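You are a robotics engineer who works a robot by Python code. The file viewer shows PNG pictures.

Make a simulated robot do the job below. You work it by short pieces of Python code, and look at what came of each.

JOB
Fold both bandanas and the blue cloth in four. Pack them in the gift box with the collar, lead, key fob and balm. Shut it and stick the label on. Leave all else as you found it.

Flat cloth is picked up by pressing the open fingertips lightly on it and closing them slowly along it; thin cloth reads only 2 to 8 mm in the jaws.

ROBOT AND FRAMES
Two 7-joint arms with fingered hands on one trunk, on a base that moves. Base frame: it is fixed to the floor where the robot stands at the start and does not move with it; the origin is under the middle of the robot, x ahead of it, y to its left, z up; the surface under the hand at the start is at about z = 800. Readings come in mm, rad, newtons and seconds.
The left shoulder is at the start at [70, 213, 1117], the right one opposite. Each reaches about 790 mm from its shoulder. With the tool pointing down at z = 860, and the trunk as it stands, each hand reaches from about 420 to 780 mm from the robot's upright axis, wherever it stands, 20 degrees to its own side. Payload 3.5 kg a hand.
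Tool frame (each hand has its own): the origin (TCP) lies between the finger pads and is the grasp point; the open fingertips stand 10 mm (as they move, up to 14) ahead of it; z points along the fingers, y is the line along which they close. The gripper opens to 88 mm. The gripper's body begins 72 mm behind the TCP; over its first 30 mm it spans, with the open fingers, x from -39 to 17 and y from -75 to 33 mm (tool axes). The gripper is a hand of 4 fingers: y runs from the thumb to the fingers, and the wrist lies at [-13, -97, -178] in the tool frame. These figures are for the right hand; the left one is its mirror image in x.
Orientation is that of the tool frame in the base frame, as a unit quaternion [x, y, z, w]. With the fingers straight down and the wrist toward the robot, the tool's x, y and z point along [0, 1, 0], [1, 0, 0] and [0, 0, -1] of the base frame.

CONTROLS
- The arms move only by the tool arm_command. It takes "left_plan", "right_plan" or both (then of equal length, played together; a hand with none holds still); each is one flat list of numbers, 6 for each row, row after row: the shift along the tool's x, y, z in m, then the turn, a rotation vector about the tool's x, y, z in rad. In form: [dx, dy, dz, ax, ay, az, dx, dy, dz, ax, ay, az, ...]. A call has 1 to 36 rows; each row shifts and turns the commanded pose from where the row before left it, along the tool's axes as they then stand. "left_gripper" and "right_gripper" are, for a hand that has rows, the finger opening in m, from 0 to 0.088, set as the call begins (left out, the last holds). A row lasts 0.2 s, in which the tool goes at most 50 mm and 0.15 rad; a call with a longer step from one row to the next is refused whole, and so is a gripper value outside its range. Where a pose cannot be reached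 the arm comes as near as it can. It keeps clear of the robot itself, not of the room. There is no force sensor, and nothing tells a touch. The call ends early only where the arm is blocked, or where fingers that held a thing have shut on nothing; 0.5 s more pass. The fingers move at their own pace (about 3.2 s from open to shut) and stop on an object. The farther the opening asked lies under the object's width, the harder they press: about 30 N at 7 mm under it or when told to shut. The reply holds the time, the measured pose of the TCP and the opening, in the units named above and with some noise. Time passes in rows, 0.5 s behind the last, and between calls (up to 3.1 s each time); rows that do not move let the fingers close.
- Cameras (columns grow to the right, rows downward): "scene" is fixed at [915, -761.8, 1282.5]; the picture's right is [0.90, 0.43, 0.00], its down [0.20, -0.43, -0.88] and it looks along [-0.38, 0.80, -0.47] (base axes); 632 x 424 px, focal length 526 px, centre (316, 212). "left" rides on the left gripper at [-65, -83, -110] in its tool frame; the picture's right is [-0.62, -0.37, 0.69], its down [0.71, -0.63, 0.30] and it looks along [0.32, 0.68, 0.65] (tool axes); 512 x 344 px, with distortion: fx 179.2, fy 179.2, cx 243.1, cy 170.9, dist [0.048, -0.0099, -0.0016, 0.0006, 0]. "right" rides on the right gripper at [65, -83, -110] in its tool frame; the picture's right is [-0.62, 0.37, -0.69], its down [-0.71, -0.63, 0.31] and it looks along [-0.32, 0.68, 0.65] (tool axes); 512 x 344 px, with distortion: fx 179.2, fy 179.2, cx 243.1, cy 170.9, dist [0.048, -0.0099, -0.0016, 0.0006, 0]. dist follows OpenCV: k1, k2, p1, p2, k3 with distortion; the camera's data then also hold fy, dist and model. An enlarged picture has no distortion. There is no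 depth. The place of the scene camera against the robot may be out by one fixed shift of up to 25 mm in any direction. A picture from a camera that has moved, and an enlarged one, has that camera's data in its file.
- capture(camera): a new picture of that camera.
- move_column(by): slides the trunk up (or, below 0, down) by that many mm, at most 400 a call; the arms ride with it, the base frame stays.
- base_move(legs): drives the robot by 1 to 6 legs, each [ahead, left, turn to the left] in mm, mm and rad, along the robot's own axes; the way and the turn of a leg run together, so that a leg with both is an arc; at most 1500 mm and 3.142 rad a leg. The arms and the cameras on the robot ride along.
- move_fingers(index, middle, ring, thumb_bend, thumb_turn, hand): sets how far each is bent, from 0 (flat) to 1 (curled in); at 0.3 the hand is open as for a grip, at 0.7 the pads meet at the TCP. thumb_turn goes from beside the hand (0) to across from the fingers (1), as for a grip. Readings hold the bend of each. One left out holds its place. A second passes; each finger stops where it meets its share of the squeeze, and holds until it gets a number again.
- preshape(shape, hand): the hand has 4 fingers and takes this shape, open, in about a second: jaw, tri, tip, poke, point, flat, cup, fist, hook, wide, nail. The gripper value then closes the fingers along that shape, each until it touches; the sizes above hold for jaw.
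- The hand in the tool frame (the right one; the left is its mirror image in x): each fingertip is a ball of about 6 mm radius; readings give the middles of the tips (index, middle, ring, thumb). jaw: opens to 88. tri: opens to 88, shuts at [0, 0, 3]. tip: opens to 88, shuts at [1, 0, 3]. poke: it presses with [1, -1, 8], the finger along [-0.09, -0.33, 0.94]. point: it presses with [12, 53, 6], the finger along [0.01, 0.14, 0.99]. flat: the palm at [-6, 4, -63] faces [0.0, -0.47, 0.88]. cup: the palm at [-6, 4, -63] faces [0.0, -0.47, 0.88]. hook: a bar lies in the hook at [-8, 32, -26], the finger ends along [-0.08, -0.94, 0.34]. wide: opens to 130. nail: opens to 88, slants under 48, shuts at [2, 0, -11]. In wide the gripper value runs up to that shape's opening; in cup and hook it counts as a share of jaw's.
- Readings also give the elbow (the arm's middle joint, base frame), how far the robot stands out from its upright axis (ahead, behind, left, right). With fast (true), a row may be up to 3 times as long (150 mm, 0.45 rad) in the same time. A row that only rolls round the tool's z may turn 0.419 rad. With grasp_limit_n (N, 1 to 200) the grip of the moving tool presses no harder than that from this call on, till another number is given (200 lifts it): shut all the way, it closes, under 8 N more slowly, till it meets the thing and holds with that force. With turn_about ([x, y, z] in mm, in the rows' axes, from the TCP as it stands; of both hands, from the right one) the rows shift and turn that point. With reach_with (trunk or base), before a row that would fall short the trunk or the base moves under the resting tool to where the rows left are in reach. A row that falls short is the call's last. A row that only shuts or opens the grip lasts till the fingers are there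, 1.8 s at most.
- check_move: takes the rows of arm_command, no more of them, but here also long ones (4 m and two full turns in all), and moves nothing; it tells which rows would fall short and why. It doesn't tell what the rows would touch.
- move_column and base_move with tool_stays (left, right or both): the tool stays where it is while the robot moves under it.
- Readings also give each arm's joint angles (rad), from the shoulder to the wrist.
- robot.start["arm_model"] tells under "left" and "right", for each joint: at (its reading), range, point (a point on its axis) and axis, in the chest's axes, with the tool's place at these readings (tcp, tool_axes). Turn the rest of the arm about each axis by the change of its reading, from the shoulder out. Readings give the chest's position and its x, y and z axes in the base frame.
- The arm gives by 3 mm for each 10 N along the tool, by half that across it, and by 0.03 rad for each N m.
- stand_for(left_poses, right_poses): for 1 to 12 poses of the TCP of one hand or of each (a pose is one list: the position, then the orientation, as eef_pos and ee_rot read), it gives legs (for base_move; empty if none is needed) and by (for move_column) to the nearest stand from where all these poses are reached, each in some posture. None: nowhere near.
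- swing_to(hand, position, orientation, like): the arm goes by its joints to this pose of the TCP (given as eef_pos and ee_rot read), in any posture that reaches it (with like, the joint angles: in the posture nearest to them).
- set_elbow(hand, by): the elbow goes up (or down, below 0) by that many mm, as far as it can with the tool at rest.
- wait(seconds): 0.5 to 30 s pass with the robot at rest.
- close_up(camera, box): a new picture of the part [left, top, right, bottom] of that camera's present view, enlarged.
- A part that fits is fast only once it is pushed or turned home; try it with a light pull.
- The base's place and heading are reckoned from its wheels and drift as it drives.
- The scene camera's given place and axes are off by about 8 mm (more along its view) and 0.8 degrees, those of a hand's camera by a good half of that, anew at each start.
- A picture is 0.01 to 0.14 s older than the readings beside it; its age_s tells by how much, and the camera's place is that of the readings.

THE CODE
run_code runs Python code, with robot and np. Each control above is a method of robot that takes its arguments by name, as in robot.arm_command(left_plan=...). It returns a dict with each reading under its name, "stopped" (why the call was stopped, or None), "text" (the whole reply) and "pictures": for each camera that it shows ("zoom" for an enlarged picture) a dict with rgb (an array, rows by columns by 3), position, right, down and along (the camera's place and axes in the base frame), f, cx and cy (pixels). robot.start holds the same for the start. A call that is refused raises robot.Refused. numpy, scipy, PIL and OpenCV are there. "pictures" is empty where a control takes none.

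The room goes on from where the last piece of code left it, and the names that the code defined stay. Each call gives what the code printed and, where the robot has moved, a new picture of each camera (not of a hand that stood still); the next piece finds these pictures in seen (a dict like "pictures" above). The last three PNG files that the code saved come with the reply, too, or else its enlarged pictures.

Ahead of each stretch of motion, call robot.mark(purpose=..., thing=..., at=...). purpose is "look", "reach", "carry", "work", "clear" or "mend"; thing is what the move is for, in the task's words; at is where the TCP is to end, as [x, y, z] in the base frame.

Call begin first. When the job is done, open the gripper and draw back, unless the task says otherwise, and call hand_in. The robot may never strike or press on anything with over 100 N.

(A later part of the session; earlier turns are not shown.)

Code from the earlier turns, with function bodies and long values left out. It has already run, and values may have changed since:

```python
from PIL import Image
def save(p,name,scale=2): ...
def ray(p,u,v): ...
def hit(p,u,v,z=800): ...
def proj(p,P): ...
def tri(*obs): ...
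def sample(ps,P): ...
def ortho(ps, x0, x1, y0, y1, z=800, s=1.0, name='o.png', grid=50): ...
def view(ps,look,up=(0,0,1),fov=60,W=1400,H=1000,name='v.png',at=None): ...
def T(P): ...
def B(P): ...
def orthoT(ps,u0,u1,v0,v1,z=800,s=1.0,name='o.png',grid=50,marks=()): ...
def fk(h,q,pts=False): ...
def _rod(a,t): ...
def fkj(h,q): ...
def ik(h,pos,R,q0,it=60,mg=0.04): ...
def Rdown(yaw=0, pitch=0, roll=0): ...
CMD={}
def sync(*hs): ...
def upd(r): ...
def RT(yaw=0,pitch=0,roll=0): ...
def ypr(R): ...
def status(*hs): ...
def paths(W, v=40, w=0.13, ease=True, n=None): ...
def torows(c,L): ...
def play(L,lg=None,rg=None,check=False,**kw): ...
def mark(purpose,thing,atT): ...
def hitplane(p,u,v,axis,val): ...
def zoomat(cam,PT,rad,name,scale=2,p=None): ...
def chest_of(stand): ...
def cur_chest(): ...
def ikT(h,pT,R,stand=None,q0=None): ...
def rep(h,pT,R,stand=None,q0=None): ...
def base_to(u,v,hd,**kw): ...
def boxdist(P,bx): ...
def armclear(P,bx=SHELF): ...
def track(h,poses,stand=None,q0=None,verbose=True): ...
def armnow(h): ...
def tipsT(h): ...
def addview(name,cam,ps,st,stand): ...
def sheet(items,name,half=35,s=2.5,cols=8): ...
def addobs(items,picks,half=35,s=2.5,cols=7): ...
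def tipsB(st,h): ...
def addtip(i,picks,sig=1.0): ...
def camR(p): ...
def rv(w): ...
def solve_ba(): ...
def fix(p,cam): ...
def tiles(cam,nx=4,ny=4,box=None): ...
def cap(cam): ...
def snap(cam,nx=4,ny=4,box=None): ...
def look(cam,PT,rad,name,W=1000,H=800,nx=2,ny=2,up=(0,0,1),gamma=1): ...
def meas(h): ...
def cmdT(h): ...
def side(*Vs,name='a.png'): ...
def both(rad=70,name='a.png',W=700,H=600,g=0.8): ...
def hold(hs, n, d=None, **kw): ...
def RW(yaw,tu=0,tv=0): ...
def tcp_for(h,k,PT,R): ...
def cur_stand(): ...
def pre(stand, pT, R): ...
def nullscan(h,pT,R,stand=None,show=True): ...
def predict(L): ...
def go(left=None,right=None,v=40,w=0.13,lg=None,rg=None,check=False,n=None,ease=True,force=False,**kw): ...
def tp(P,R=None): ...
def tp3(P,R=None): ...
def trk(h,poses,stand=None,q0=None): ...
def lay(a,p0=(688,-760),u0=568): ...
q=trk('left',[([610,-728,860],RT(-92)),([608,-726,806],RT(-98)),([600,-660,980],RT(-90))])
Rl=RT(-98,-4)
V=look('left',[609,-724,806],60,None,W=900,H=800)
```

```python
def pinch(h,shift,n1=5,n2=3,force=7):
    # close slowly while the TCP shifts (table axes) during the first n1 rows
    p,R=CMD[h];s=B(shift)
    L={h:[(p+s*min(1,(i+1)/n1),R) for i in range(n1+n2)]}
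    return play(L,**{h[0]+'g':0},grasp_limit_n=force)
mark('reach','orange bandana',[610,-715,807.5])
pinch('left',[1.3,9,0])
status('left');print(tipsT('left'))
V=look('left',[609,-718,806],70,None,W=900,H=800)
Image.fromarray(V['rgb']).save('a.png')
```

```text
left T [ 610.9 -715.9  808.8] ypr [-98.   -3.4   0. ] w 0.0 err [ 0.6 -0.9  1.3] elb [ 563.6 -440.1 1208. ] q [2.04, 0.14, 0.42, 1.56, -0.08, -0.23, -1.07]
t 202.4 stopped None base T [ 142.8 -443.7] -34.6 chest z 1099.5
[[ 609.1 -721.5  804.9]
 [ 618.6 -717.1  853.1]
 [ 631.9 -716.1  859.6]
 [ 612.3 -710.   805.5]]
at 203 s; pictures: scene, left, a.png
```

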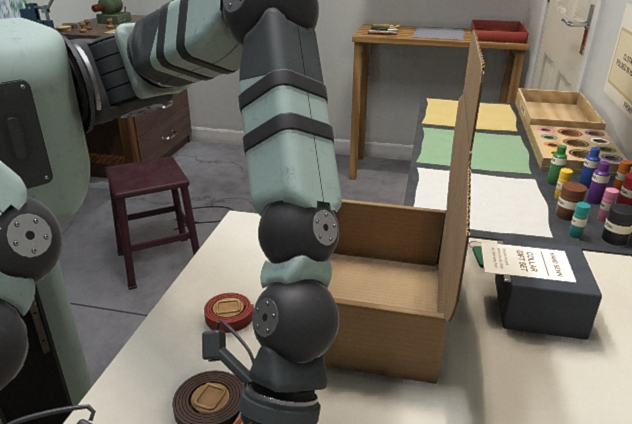

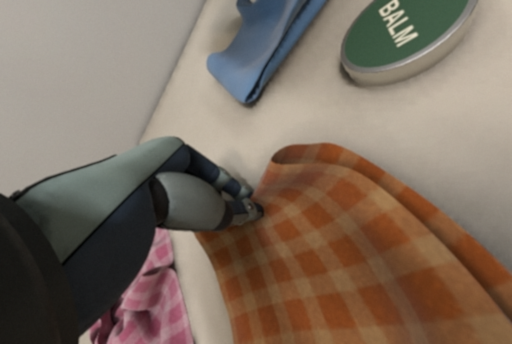

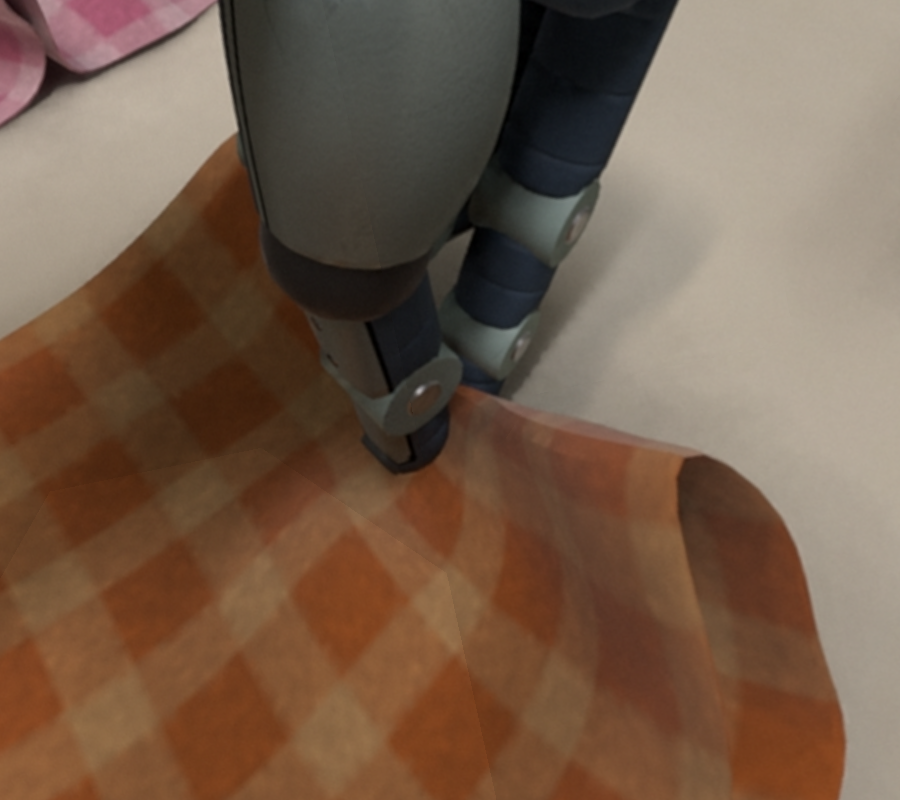

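```python
mark('carry','orange bandana',[612,-690,870])
go(left=[([610,-712,825],Rl),([612,-690,870],RT(-96,0))],v=[10,22],lg=0,grasp_limit_n=15)
status('left')
V=look('left',[609,-680,840],110,None,W=900,H=800)
Image.fromarray(V['rgb']).save('a.png')
```

```text
left T [ 612.6 -688.5  868.9] ypr [-96.1  -0.   -0.1] w 0.0 err [ 0.6  1.5 -1.1] elb [ 561.4 -391.3 1252.1] q [2.22, 0.28, 0.42, 1.75, -0.07, -0.23, -1.07]
t 204.4 stopped None base T [ 142.8 -443.7] -34.6 chest z 1098.9
at 205 s; pictures: scene, left, a.png
```

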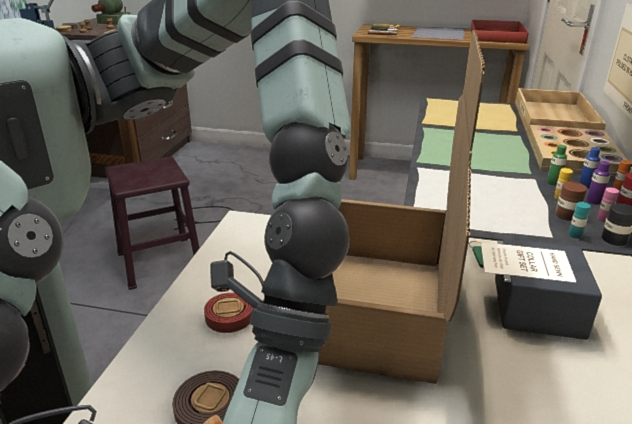

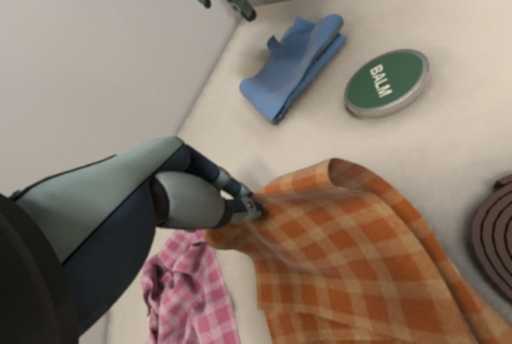

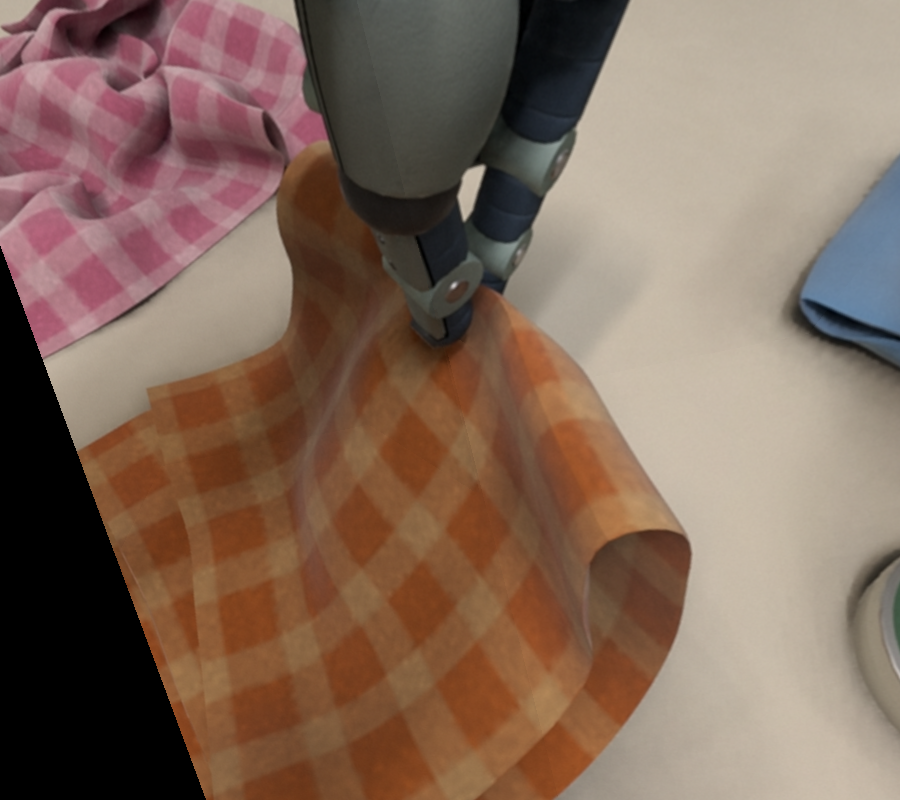

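```python
SP=(60,-420,-5)
pp,Rp=pre(SP,[478,-235,1055],RT(-80))
print(pp,ypr(Rp))
W=[([612,-650,950],RT(-96,0)),([606,-600,1030],RT(-100,0)),(pp,Rp)]
go(left=W,v=30,check=True)
```

```text
[ 597.7 -489.3 1055. ] [-109.6   -0.     0. ]
left {'shelf': 325, 'wing': 129, 'lid': 126} ik miss 0
11 rows: every row is in reach
at 207 s; pictures: scene
```

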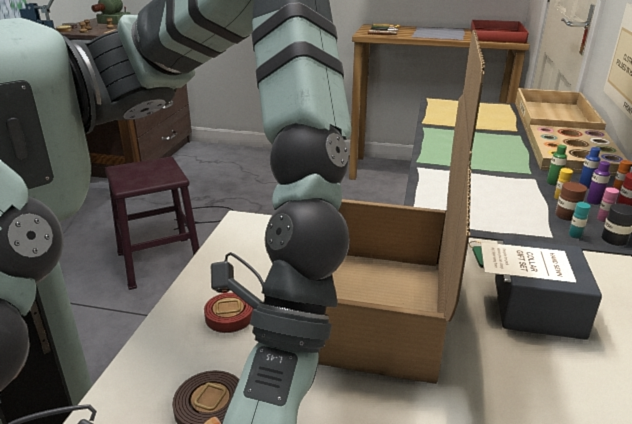

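```python
W=[([612,-650,950],RT(-96,0)),([606,-600,1035],RT(-100,0)),(pp+[0,0,10],Rp)]
mark('carry','orange bandana',W[-1][0])
go(left=W,v=30)
status('left')
V=look('scene',[598,-490,990],130,None,W=900,H=800)
V2=look('left',[598,-490,1010],110,None,W=900,H=800)
side(V,V2)
```

```text
left T [ 598.5 -486.9 1062.9] ypr [-109.7    0.3    0. ] w 0.0 err [ 0.8  2.4 -2.1] elb [ 499.6 -151.4 1275.9] q [2.97, 0.94, 0.46, 2.02, 0.61, -0.87, -1.57]
t 209.7 stopped None base T [ 142.8 -443.7] -34.6 chest z 1099.1
at 211 s; pictures: scene, left, a.png
```

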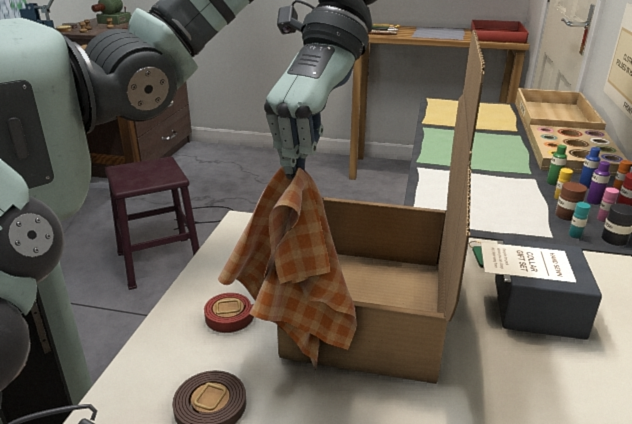

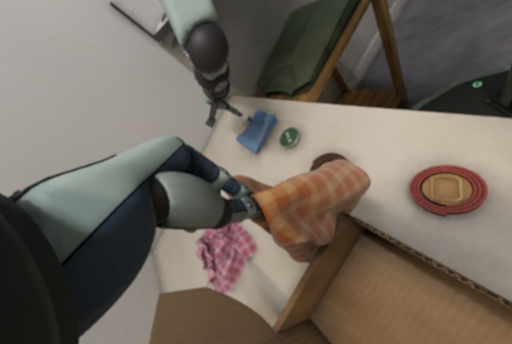

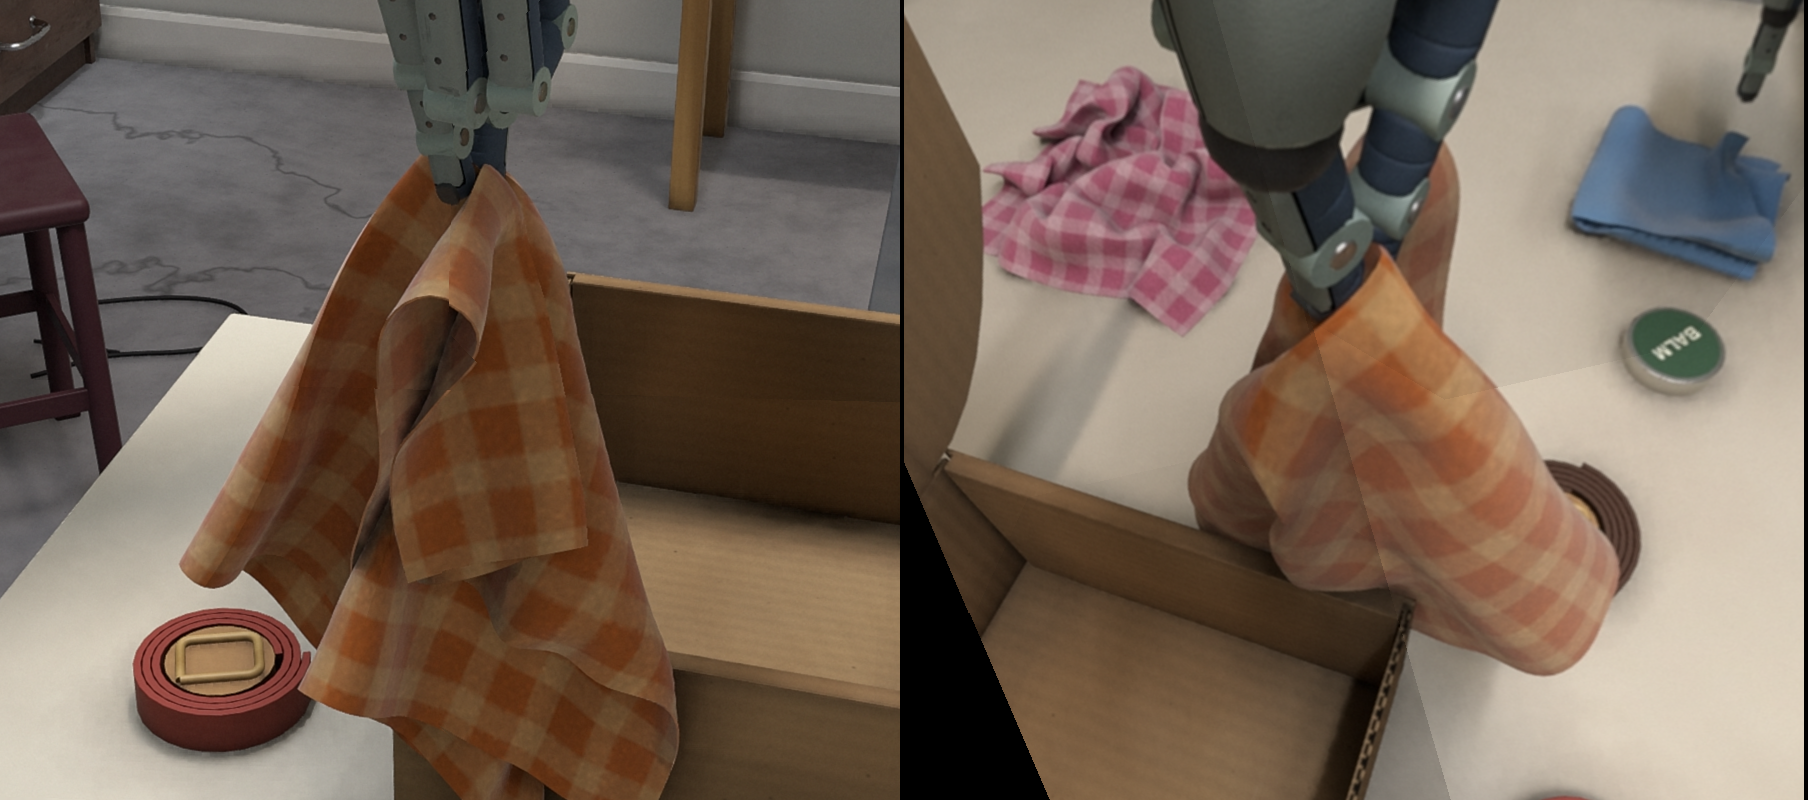

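```python
V=look('scene',[598,-490,950],150,None,W=1000,H=1100,nx=3,ny=3)
Image.fromarray(V['rgb']).save('a.png')
TSs=snap('scene',4,4)
orthoT(TSs,330,700,-620,-40,z=797,s=2.5,name='o.png',grid=50);
TLs=snap('left',4,3)
orthoT(TLs,330,1000,-1000,-300,z=800,s=1.6,name='o2.png',grid=50);
```

```text
at 219 s; pictures: a.png, o.png, o2.png
```

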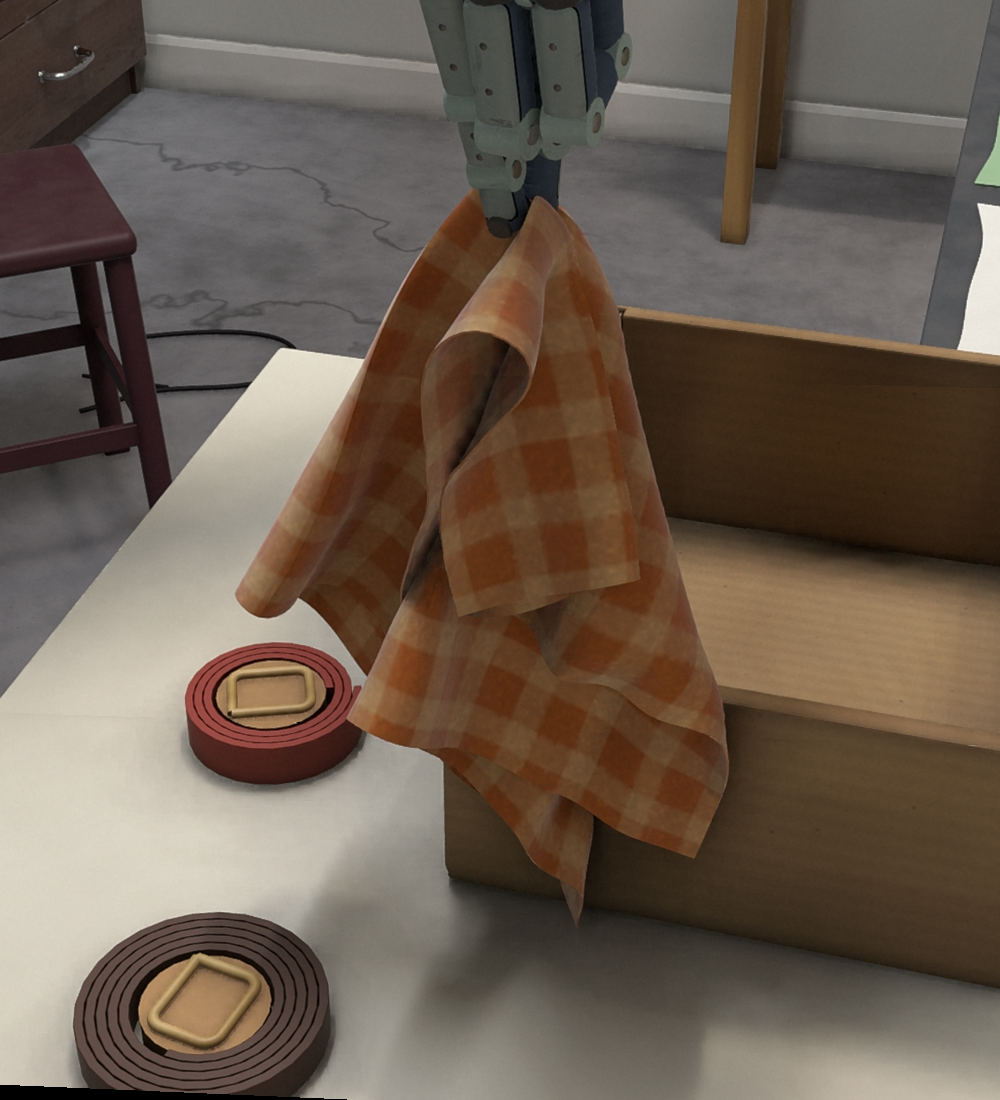

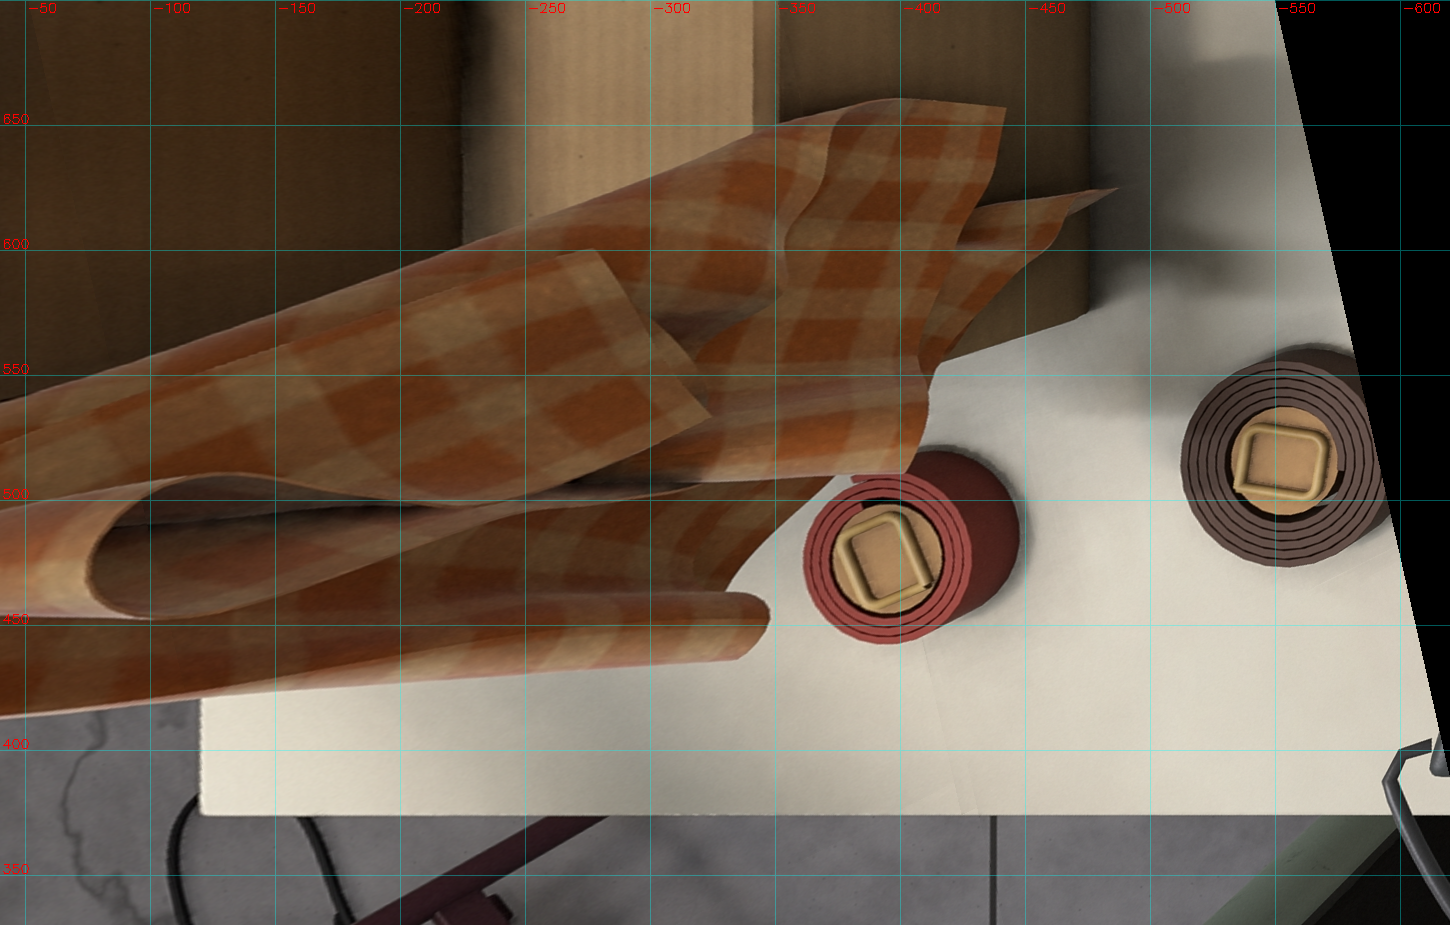

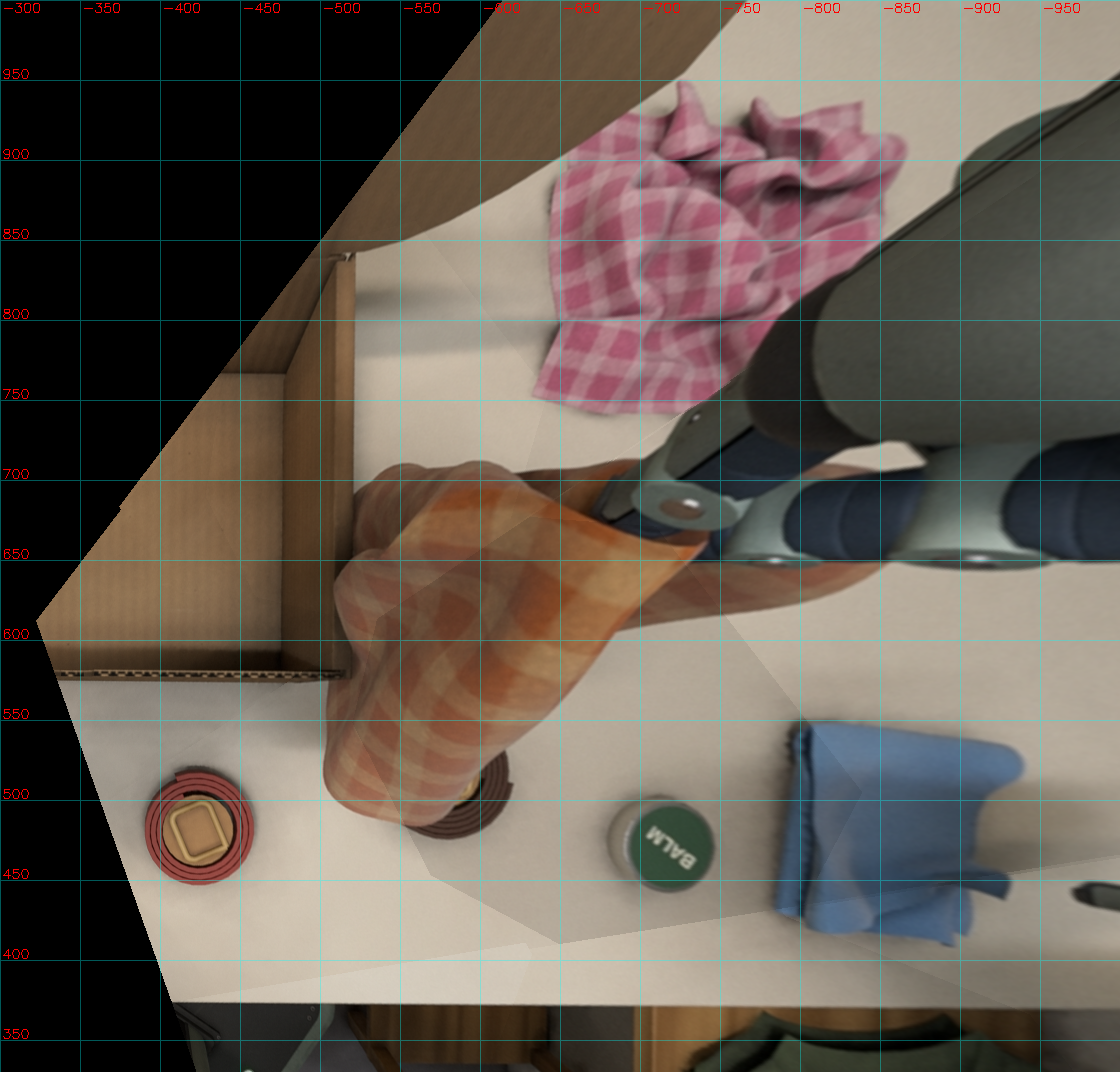

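```python
W=[([620,-620,1080],RT(-100,0)),([640,-790,1062],RT(-92,0)),([640,-770,1015],RT(-92,0)),([638,-680,935],RT(-92,0)),([636,-580,870],RT(-92,0))]
go(left=W,v=30,check=True)
mark('mend','orange bandana',W[-1][0])
go(left=W,v=[35,35,22,25,25])
status()
TLs=snap('left',4,3)
orthoT(TLs,480,800,-900,-480,z=802,s=3,name='o.png',grid=50);
```

```text
left {'shelf': 293, 'wing': 110, 'lid': 112} ik miss 0
21 rows: every row is in reach
left T [ 636.6 -578.8  867.7] ypr [-92.4   0.2  -0.1] w 0.0 err [ 0.6  1.2 -2.3] elb [ 587.7 -250.6 1216.2] q [2.24, 0.8, 0.58, 1.97, 0.3, -0.19, -1.41]
right T [ 470.  -897.3  894.1] ypr [-87.9  16.2   0.3] w 79.6 err [-1.3  0.7  0. ] elb [ 316.  -737.8 1257.9] q [2.24, -0.19, 0.55, 1.81, 1.22, -0.03, 1.05]
t 225.6 stopped None base T [ 142.8 -443.7] -34.6 chest z 1099.4
at 226 s; pictures: scene, left, o.png
```

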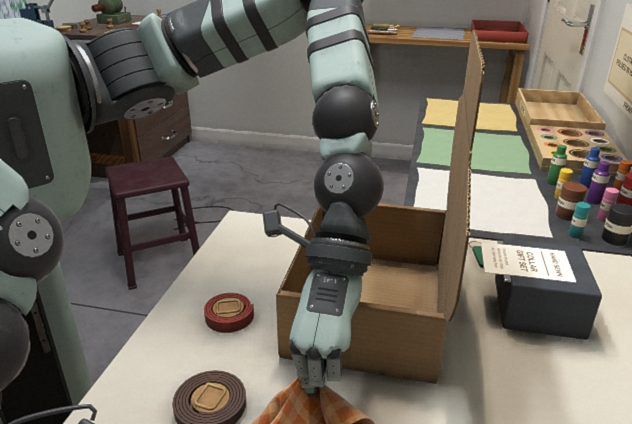

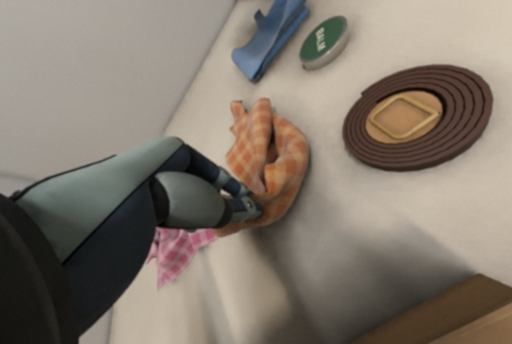

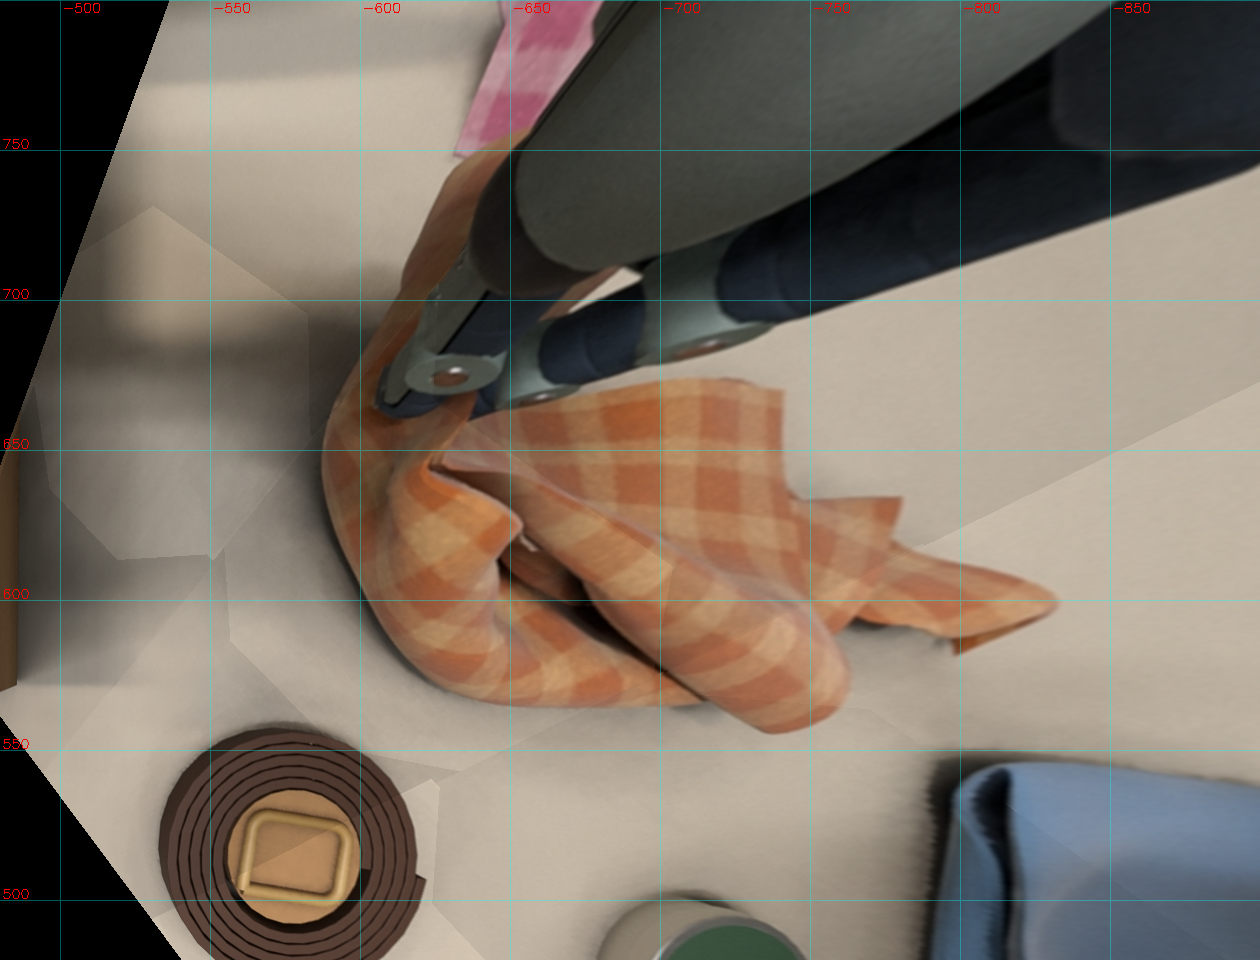

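```python
V=look('left',[620,-740,805],90,None,W=1100,H=900,nx=3,ny=3)
Image.fromarray(V['rgb']).save('a.png')
V2=look('right',[620,-760,805],120,None,W=900,H=800)
V3=look('scene',[630,-600,830],110,None,W=900,H=800)
side(V2,V3,name='b.png')
```

```text
at 232 s; pictures: a.png, b.png
```

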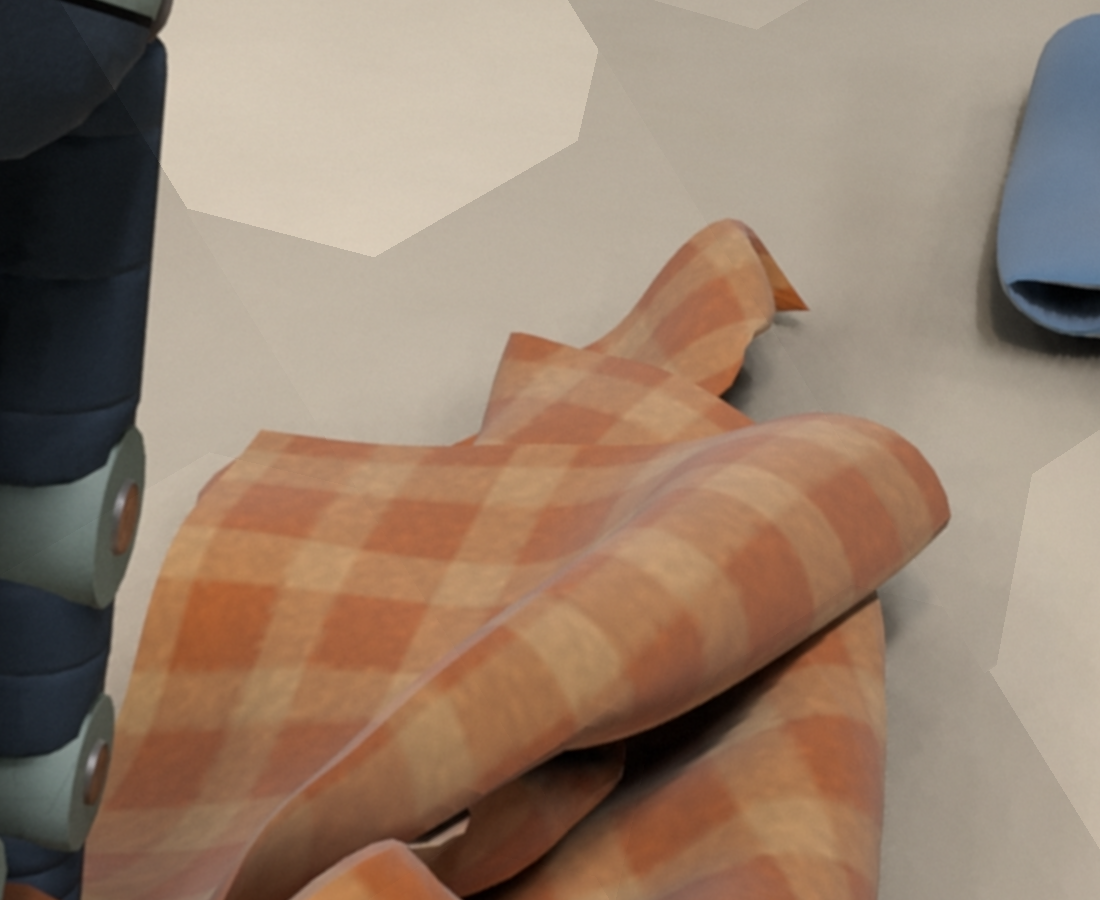

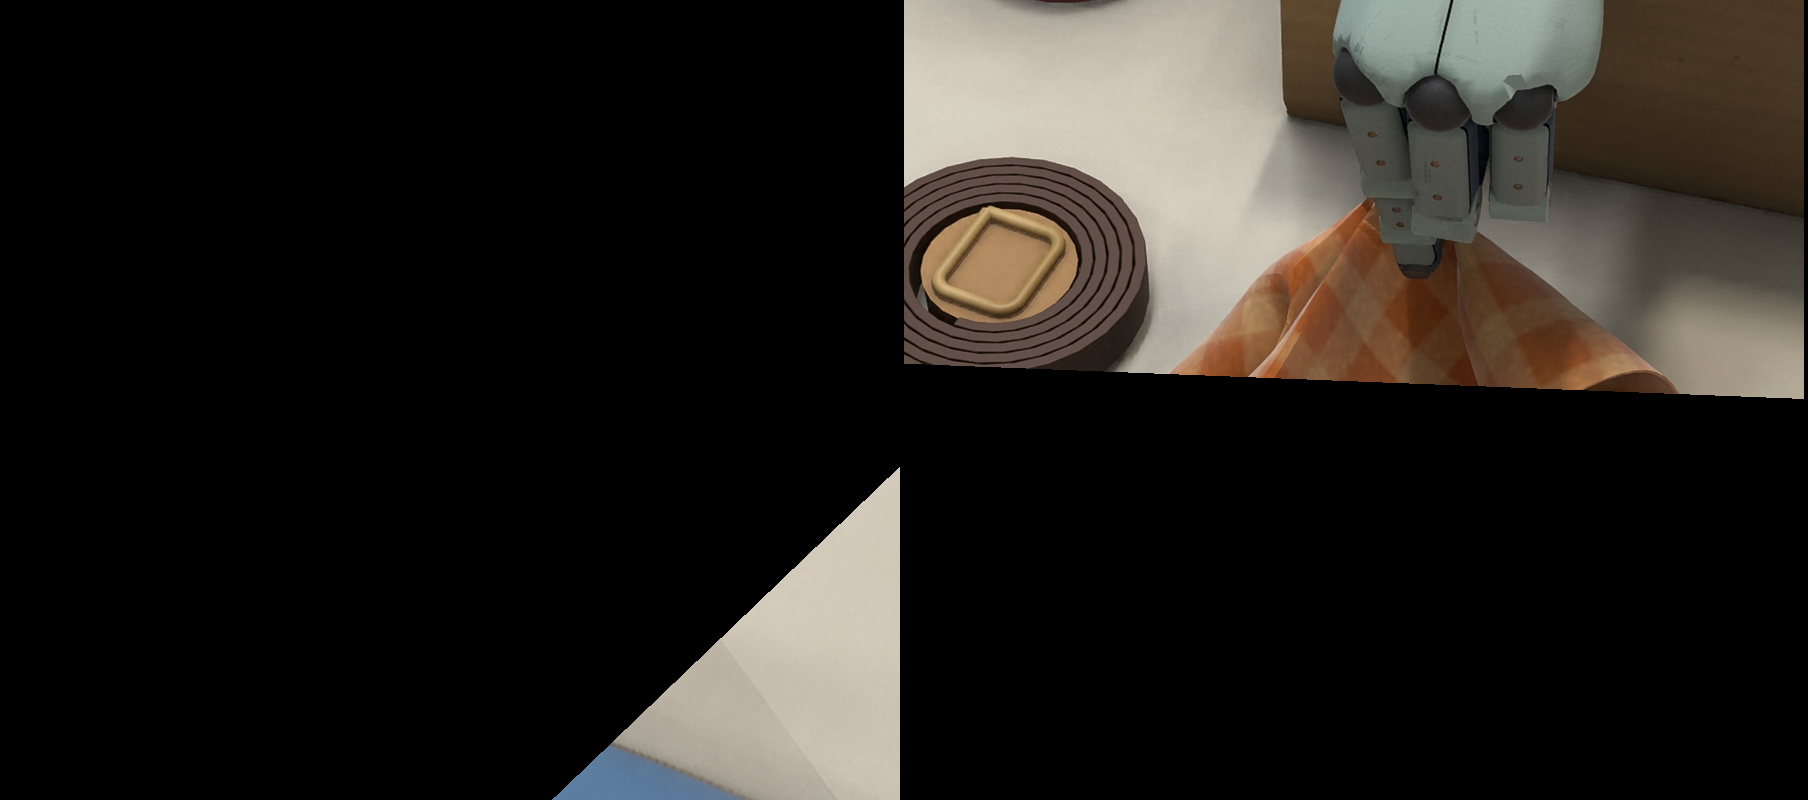

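```python
VL_D=V
W=[([545,-840,895],RT(-50,8)),([590,-800,870],RT(-15,0))]
mark('mend','orange bandana',W[-1][0])
go(right=W,rg=44,v=35)
status('right')
VR_D=look('right',[610,-780,808],75,None,W=1100,H=900,nx=3,ny=3)
Image.fromarray(VR_D['rgb']).save('a.png')
orthoT(VR_D['tiles'],540,720,-860,-680,z=800,s=5,name='o.png',grid=20);
```

```text
right {'shelf': 62, 'wing': 322, 'lid': 380} ik miss 0
Traceback (most recent call last):
  File "code113", line 4, in <module>
    go(right=W,rg=44,v=35)
    ~~^^^^^^^^^^^^^^^^^^^^
  File "code82", line 23, in go
    if (bad or worst>4) and not check and not force: raise RuntimeError('not moved: clearance or reach '+h)
                                                     ^^^^^^^^^^^^^^^^^^^^^^^^^^^^^^^^^^^^^^^^^^^^^^^^^^^^^^
RuntimeError: not moved: clearance or reach right
at 232 s; pictures: none, as the robot has not moved
```

```python
for yw,rl in [(-15,0),(-30,0),(-15,10),(-15,-10),(-30,-10)]:
    trk('right',[([545,-830,895],RT(-55,8)),([596,-790,870],RT(yw,0,rl)),([596,-790,815],RT(yw,0,rl))])
print('other stand')
for S1 in [(165,-455,-20,1100),(150,-440,-15,1100)]:
    trk('right',[([596,-790,870],RT(-30,0,0)),([596,-790,870],RT(-15,0,0)),([596,-790,815],RT(-15,0,0)),([620,-760,1170],RT(-20,35,0))],S1)
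```

```text
r [ 545 -830  895] [-55.   8.   0.] OK q 2.30 -0.11 0.61 1.82 0.87 0.15 0.56 elb [ 300. -748. 1277.] j5 [ 445. -699. 1115.] {'shelf': 101, 'wing': 337, 'lid': 381} cam [ 542. -713.  992.]
   r [ 596 -790  870] [-15.  -0.   0.] OK q 2.21 0.01 0.53 1.66 0.33 0.06 -0.26 elb [ 294. -791. 1256.] j5 [ 460. -768. 1108.] {'shelf': 70, 'wing': 312, 'lid': 385} cam [ 533. -706.  980.]
   r [ 596 -790  815] [-15.  -0.   0.] OK q 2.07 -0.02 0.50 1.61 0.29 0.15 -0.27 elb [ 314. -795. 1219.] j5 [ 465. -771. 1056.] {'shelf': 52, 'wing': 312, 'lid': 385} cam [ 533. -706.  925.]
   r [ 545 -830  895] [-55.   8.   0.] OK q 2.30 -0.11 0.61 1.82 0.87 0.15 0.56 elb [ 300. -748. 1277.] j5 [ 445. -699. 1115.] {'shelf': 101, 'wing': 337, 'lid': 381} cam [ 542. -713.  992.]
   r [ 596 -790  870] [-30.  -0.   0.] OK q 2.21 -0.07 0.58 1.64 0.53 0.07 0.04 elb [ 307. -768. 1255.] j5 [ 472. -732. 1108.] {'shelf': 99, 'wing': 299, 'lid': 369} cam [ 557. -692.  980.]
   r [ 596 -790  815] [-30.  -0.   0.] OK q 2.07 -0.10 0.54 1.59 0.50 0.16 0.04 elb [ 327. -772. 1218.] j5 [ 477. -735. 1057.] {'shelf': 82, 'wing': 299, 'lid': 369} cam [ 557. -692.  925.]
   r [ 545 -830  895] [-55.   8.   0.] OK q 2.30 -0.11 0.61 1.82 0.87 0.15 0.56 elb [ 300. -748. 1277.] j5 [ 445. -699. 1115.] {'shelf': 101, 'wing': 337, 'lid': 381} cam [ 542. -713.  992.]
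   r [ 596 -790  870] [-15.  -0.  10.] OK q 2.17 0.13 0.53 1.65 0.20 0.02 -0.29 elb [ 278. -824. 1245.] j5 [ 448. -806. 1101.] {'shelf': 32, 'wing': 332, 'lid': 396} cam [ 527. -725.  990.]
   r [ 596 -790  815] [-15.  -0.  10.] OK q 2.03 0.11 0.50 1.60 0.15 0.11 -0.32 elb [ 297. -829. 1208.] j5 [ 452. -810. 1049.] {'shelf': 15, 'wing': 332, 'lid': 406} cam [ 527. -725.  935.]
   r [ 545 -830  895] [-55.   8.   0.] OK q 2.30 -0.11 0.61 1.82 0.87 0.15 0.56 elb [ 300. -748. 1277.] j5 [ 445. -699. 1115.] {'shelf': 101, 'wing': 337, 'lid': 381} cam [ 542. -713.  992.]
   r [ 596 -790  870] [-15.  -0. -10.] OK q 2.24 -0.12 0.53 1.65 0.46 0.07 -0.22 elb [ 310. -754. 1260.] j5 [ 472. -728. 1107.] {'shelf': 107, 'wing': 293, 'lid': 363} cam [ 537. -688.  967.]
   r [ 596 -790  815] [-15.  -0. -10.] OK q 2.09 -0.15 0.49 1.60 0.44 0.17 -0.22 elb [ 331. -758. 1223.] j5 [ 477. -730. 1056.] {'shelf': 92, 'wing': 293, 'lid': 363} cam [ 537. -688.  912.]
   r [ 545 -830  895] [-55.   8.   0.] OK q 2.30 -0.11 0.61 1.82 0.87 0.15 0.56 elb [ 300. -748. 1277.] j5 [ 445. -699. 1115.] {'shelf': 101, 'wing': 337, 'lid': 381} cam [ 542. -713.  992.]
   r [ 596 -790  870] [-30.  -0. -10.] OK q 2.22 -0.21 0.57 1.57 0.66 -0.00 0.04 elb [ 324. -731. 1252.] j5 [ 488. -695. 1104.] {'shelf': 128, 'wing': 277, 'lid': 345} cam [ 566. -677.  967.]
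   r [ 596 -790  815] [-30.  -0. -10.] OK q 2.07 -0.25 0.52 1.52 0.64 0.09 0.06 elb [ 343. -734. 1214.] j5 [ 494. -697. 1053.] {'shelf': 118, 'wing': 277, 'lid': 345} cam [ 566. -677.  912.]
other stand
   r [ 596 -790  870] [-30.  -0.   0.] OK q 2.33 0.22 0.46 2.00 0.61 0.26 0.15 elb [ 352. -802. 1283.] j5 [ 483. -736. 1115.] {'shelf': 102, 'wing': 253, 'lid': 292} cam [ 557. -692.  980.]
   r [ 596 -790  870] [-15.  -0.   0.] OK q 2.35 0.33 0.40 2.01 0.40 0.26 -0.22 elb [ 333. -831. 1281.] j5 [ 472. -774. 1115.] {'shelf': 73, 'wing': 301, 'lid': 371} cam [ 533. -706.  980.]
   r [ 596 -790  815] [-15.  -0.   0.] OK q 2.19 0.31 0.38 1.96 0.35 0.38 -0.25 elb [ 361. -835. 1244.] j5 [ 478. -778. 1062.] {'shelf': 51, 'wing': 313, 'lid': 385} cam [ 533. -706.  925.]
   r [ 620 -760 1170] [-20.  35.   0.] OK q 2.92 0.37 0.72 2.12 0.79 0.31 0.01 elb [ 202. -789. 1371.] j5 [ 390. -689. 1302.] {'shelf': 67, 'wing': 312, 'lid': 368} cam [ 519. -654. 1212.]
   r [ 596 -790  870] [-30.  -0.   0.] OK q 2.36 0.32 0.37 2.01 0.59 0.26 0.10 elb [ 349. -798. 1283.] j5 [ 483. -737. 1115.] {'shelf': 103, 'wing': 233, 'lid': 274} cam [ 557. -692.  980.]
   r [ 596 -790  870] [-15.  -0.   0.] OK q 2.38 0.43 0.31 2.01 0.38 0.26 -0.27 elb [ 329. -826. 1280.] j5 [ 471. -774. 1114.] {'shelf': 73, 'wing': 301, 'lid': 371} cam [ 533. -706.  980.]
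   r [ 596 -790  815] [-15.  -0.   0.] OK q 2.21 0.42 0.30 1.96 0.32 0.37 -0.30 elb [ 357. -831. 1243.] j5 [ 477. -779. 1062.] {'shelf': 50, 'wing': 313, 'lid': 385} cam [ 533. -706.  925.]
   r [ 620 -760 1170] [-20.  35.   0.] OK q 2.92 0.50 0.68 2.12 0.86 0.33 -0.07 elb [ 205. -804. 1357.] j5 [ 391. -692. 1304.] {'shelf': 66, 'wing': 312, 'lid': 368} cam [ 519. -654. 1212.]
at 232 s; pictures: none, as the robot has not moved
```

```python
VL_D=V
W=[([545,-840,895],RT(-55,8,-4)),([596,-796,862],RT(-18,0,-10))]
mark('mend','orange bandana',W[-1][0])
go(right=W,rg=44,v=35)
status('right')
VR_D=look('right',[610,-780,808],75,None,W=1100,H=900,nx=3,ny=3)
Image.fromarray(VR_D['rgb']).save('a.png')
orthoT(VR_D['tiles'],540,720,-860,-680,z=800,s=5,name='o.png',grid=20);
```

```text
right T [ 594.8 -795.3  862.7] ypr [-18.    0.2 -10.1] w 43.6 err [-1.2  0.7  0.7] elb [ 312.5 -753.6 1255.1] q [2.22, -0.14, 0.54, 1.64, 0.5, 0.09, -0.17]
t 234.5 stopped None base T [ 142.8 -443.7] -34.6 chest z 1099.7
at 234 s; pictures: scene, right, a.png, o.png
```

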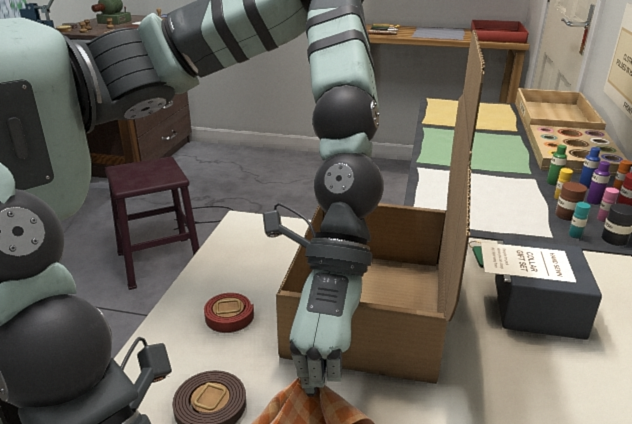

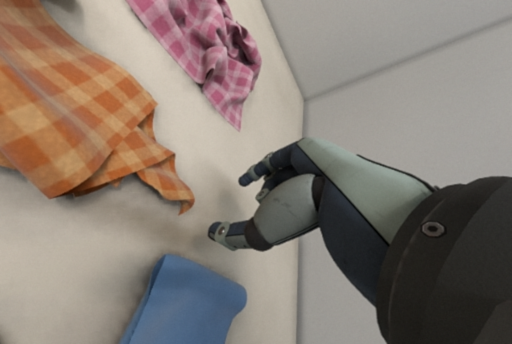

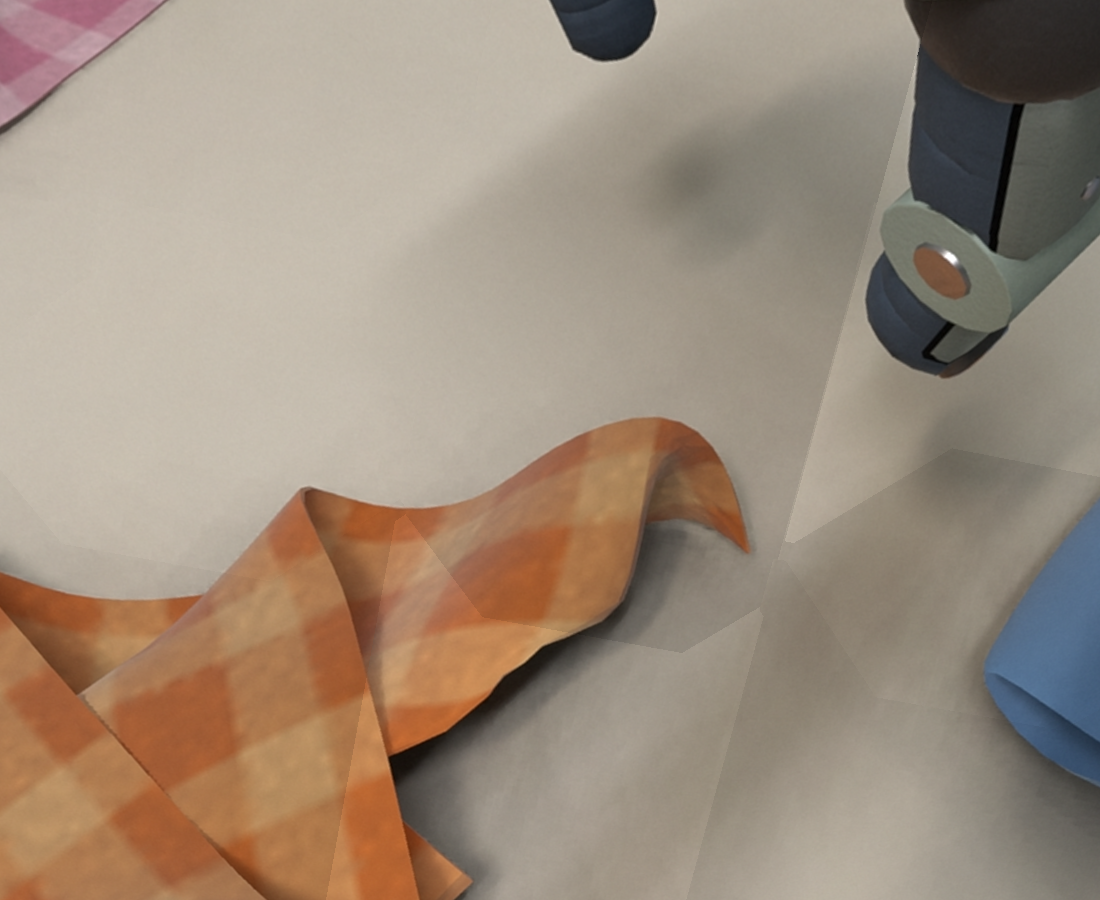

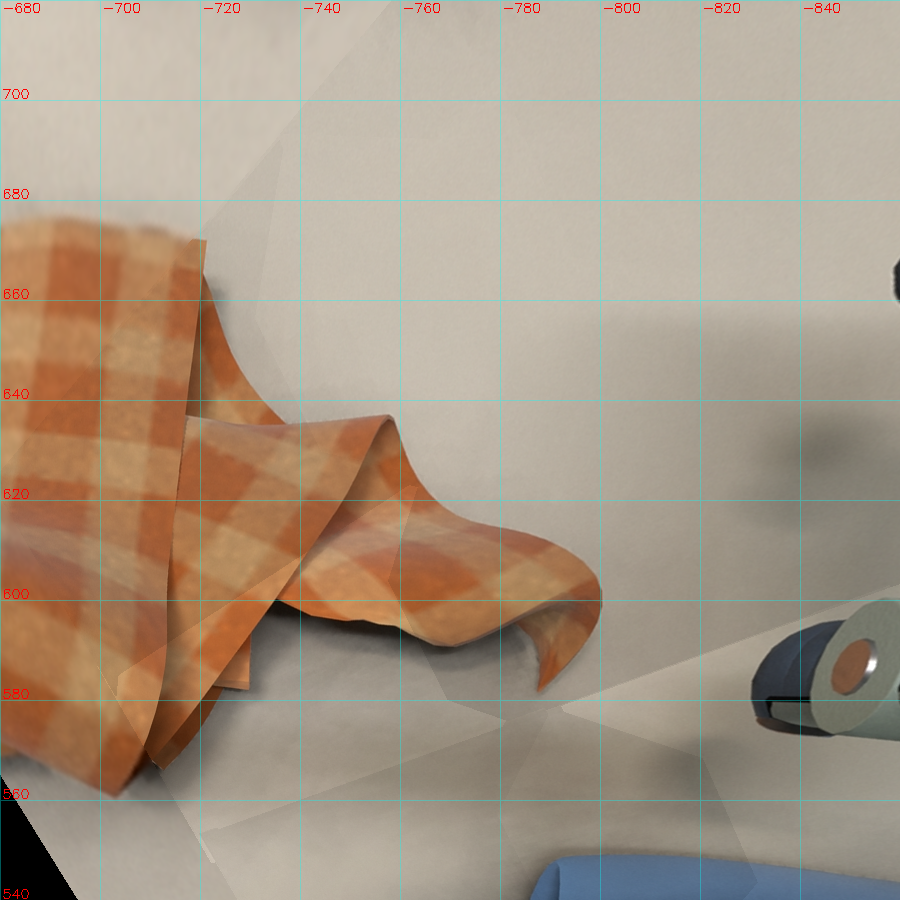

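```python
for nm,a,b in [('tip',(807,309),(747,552)),('apex',(730,222),(660,420)),('edge kink',(773,315),(628,595)),('pleat',(513,334),(305,488))]:
    X=tri((VL_D,*a),(VR_D,*b));print(nm,T(X[0]).round(1),X[1])
print(tipsT('right'))
```

```text
tip [ 580.1 -781.1  811.6] [1.2, 1.2]
apex [ 594.8 -781.   827.4] [1.2, 1.2]
edge kink [ 585.4 -762.1  820.7] [1.2, 1.2]
pleat [ 627.  -750.9  818.9] [1.5, 1.5]
[[ 621.6 -804.5  859. ]
 [ 592.  -794.1  903.8]
 [ 585.1 -805.4  911.8]
 [ 567.9 -787.   859. ]]
at 234 s; pictures: none, as the robot has not moved
```

```python
Rr=RT(-18,0,-10)
mark('mend','orange bandana',[599,-774,807])
go(right=[([599,-776,830],Rr),([599,-774,807],Rr)],v=[22,12])
status('right')
Va=look('right',[600,-772,810],55,None,W=800,H=700)
pinch('right',[0,0,0],n1=6,n2=4)
status('right')
Vb=look('right',[600,-772,810],55,None,W=800,H=700)
side(Va,Vb)
```

```text
right T [ 597.8 -773.6  806.8] ypr [-18.1   0.2 -10. ] w 43.6 err [-1.2  0.4 -0.2] elb [ 337.6 -742.9 1216.9] q [2.08, -0.22, 0.52, 1.58, 0.51, 0.18, -0.11]
t 235.9 stopped None base T [ 142.8 -443.7] -34.6 chest z 1099.6
right T [ 597.7 -773.7  807.1] ypr [-18.1   0.4 -10. ] w 0.0 err [-1.3  0.3  0.1] elb [ 337.6 -742.9 1216.9] q [2.08, -0.22, 0.52, 1.58, 0.51, 0.18, -0.11]
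t 239.8 stopped None base T [ 142.8 -443.7] -34.6 chest z 1099.6
at 240 s; pictures: scene, right, a.png
```

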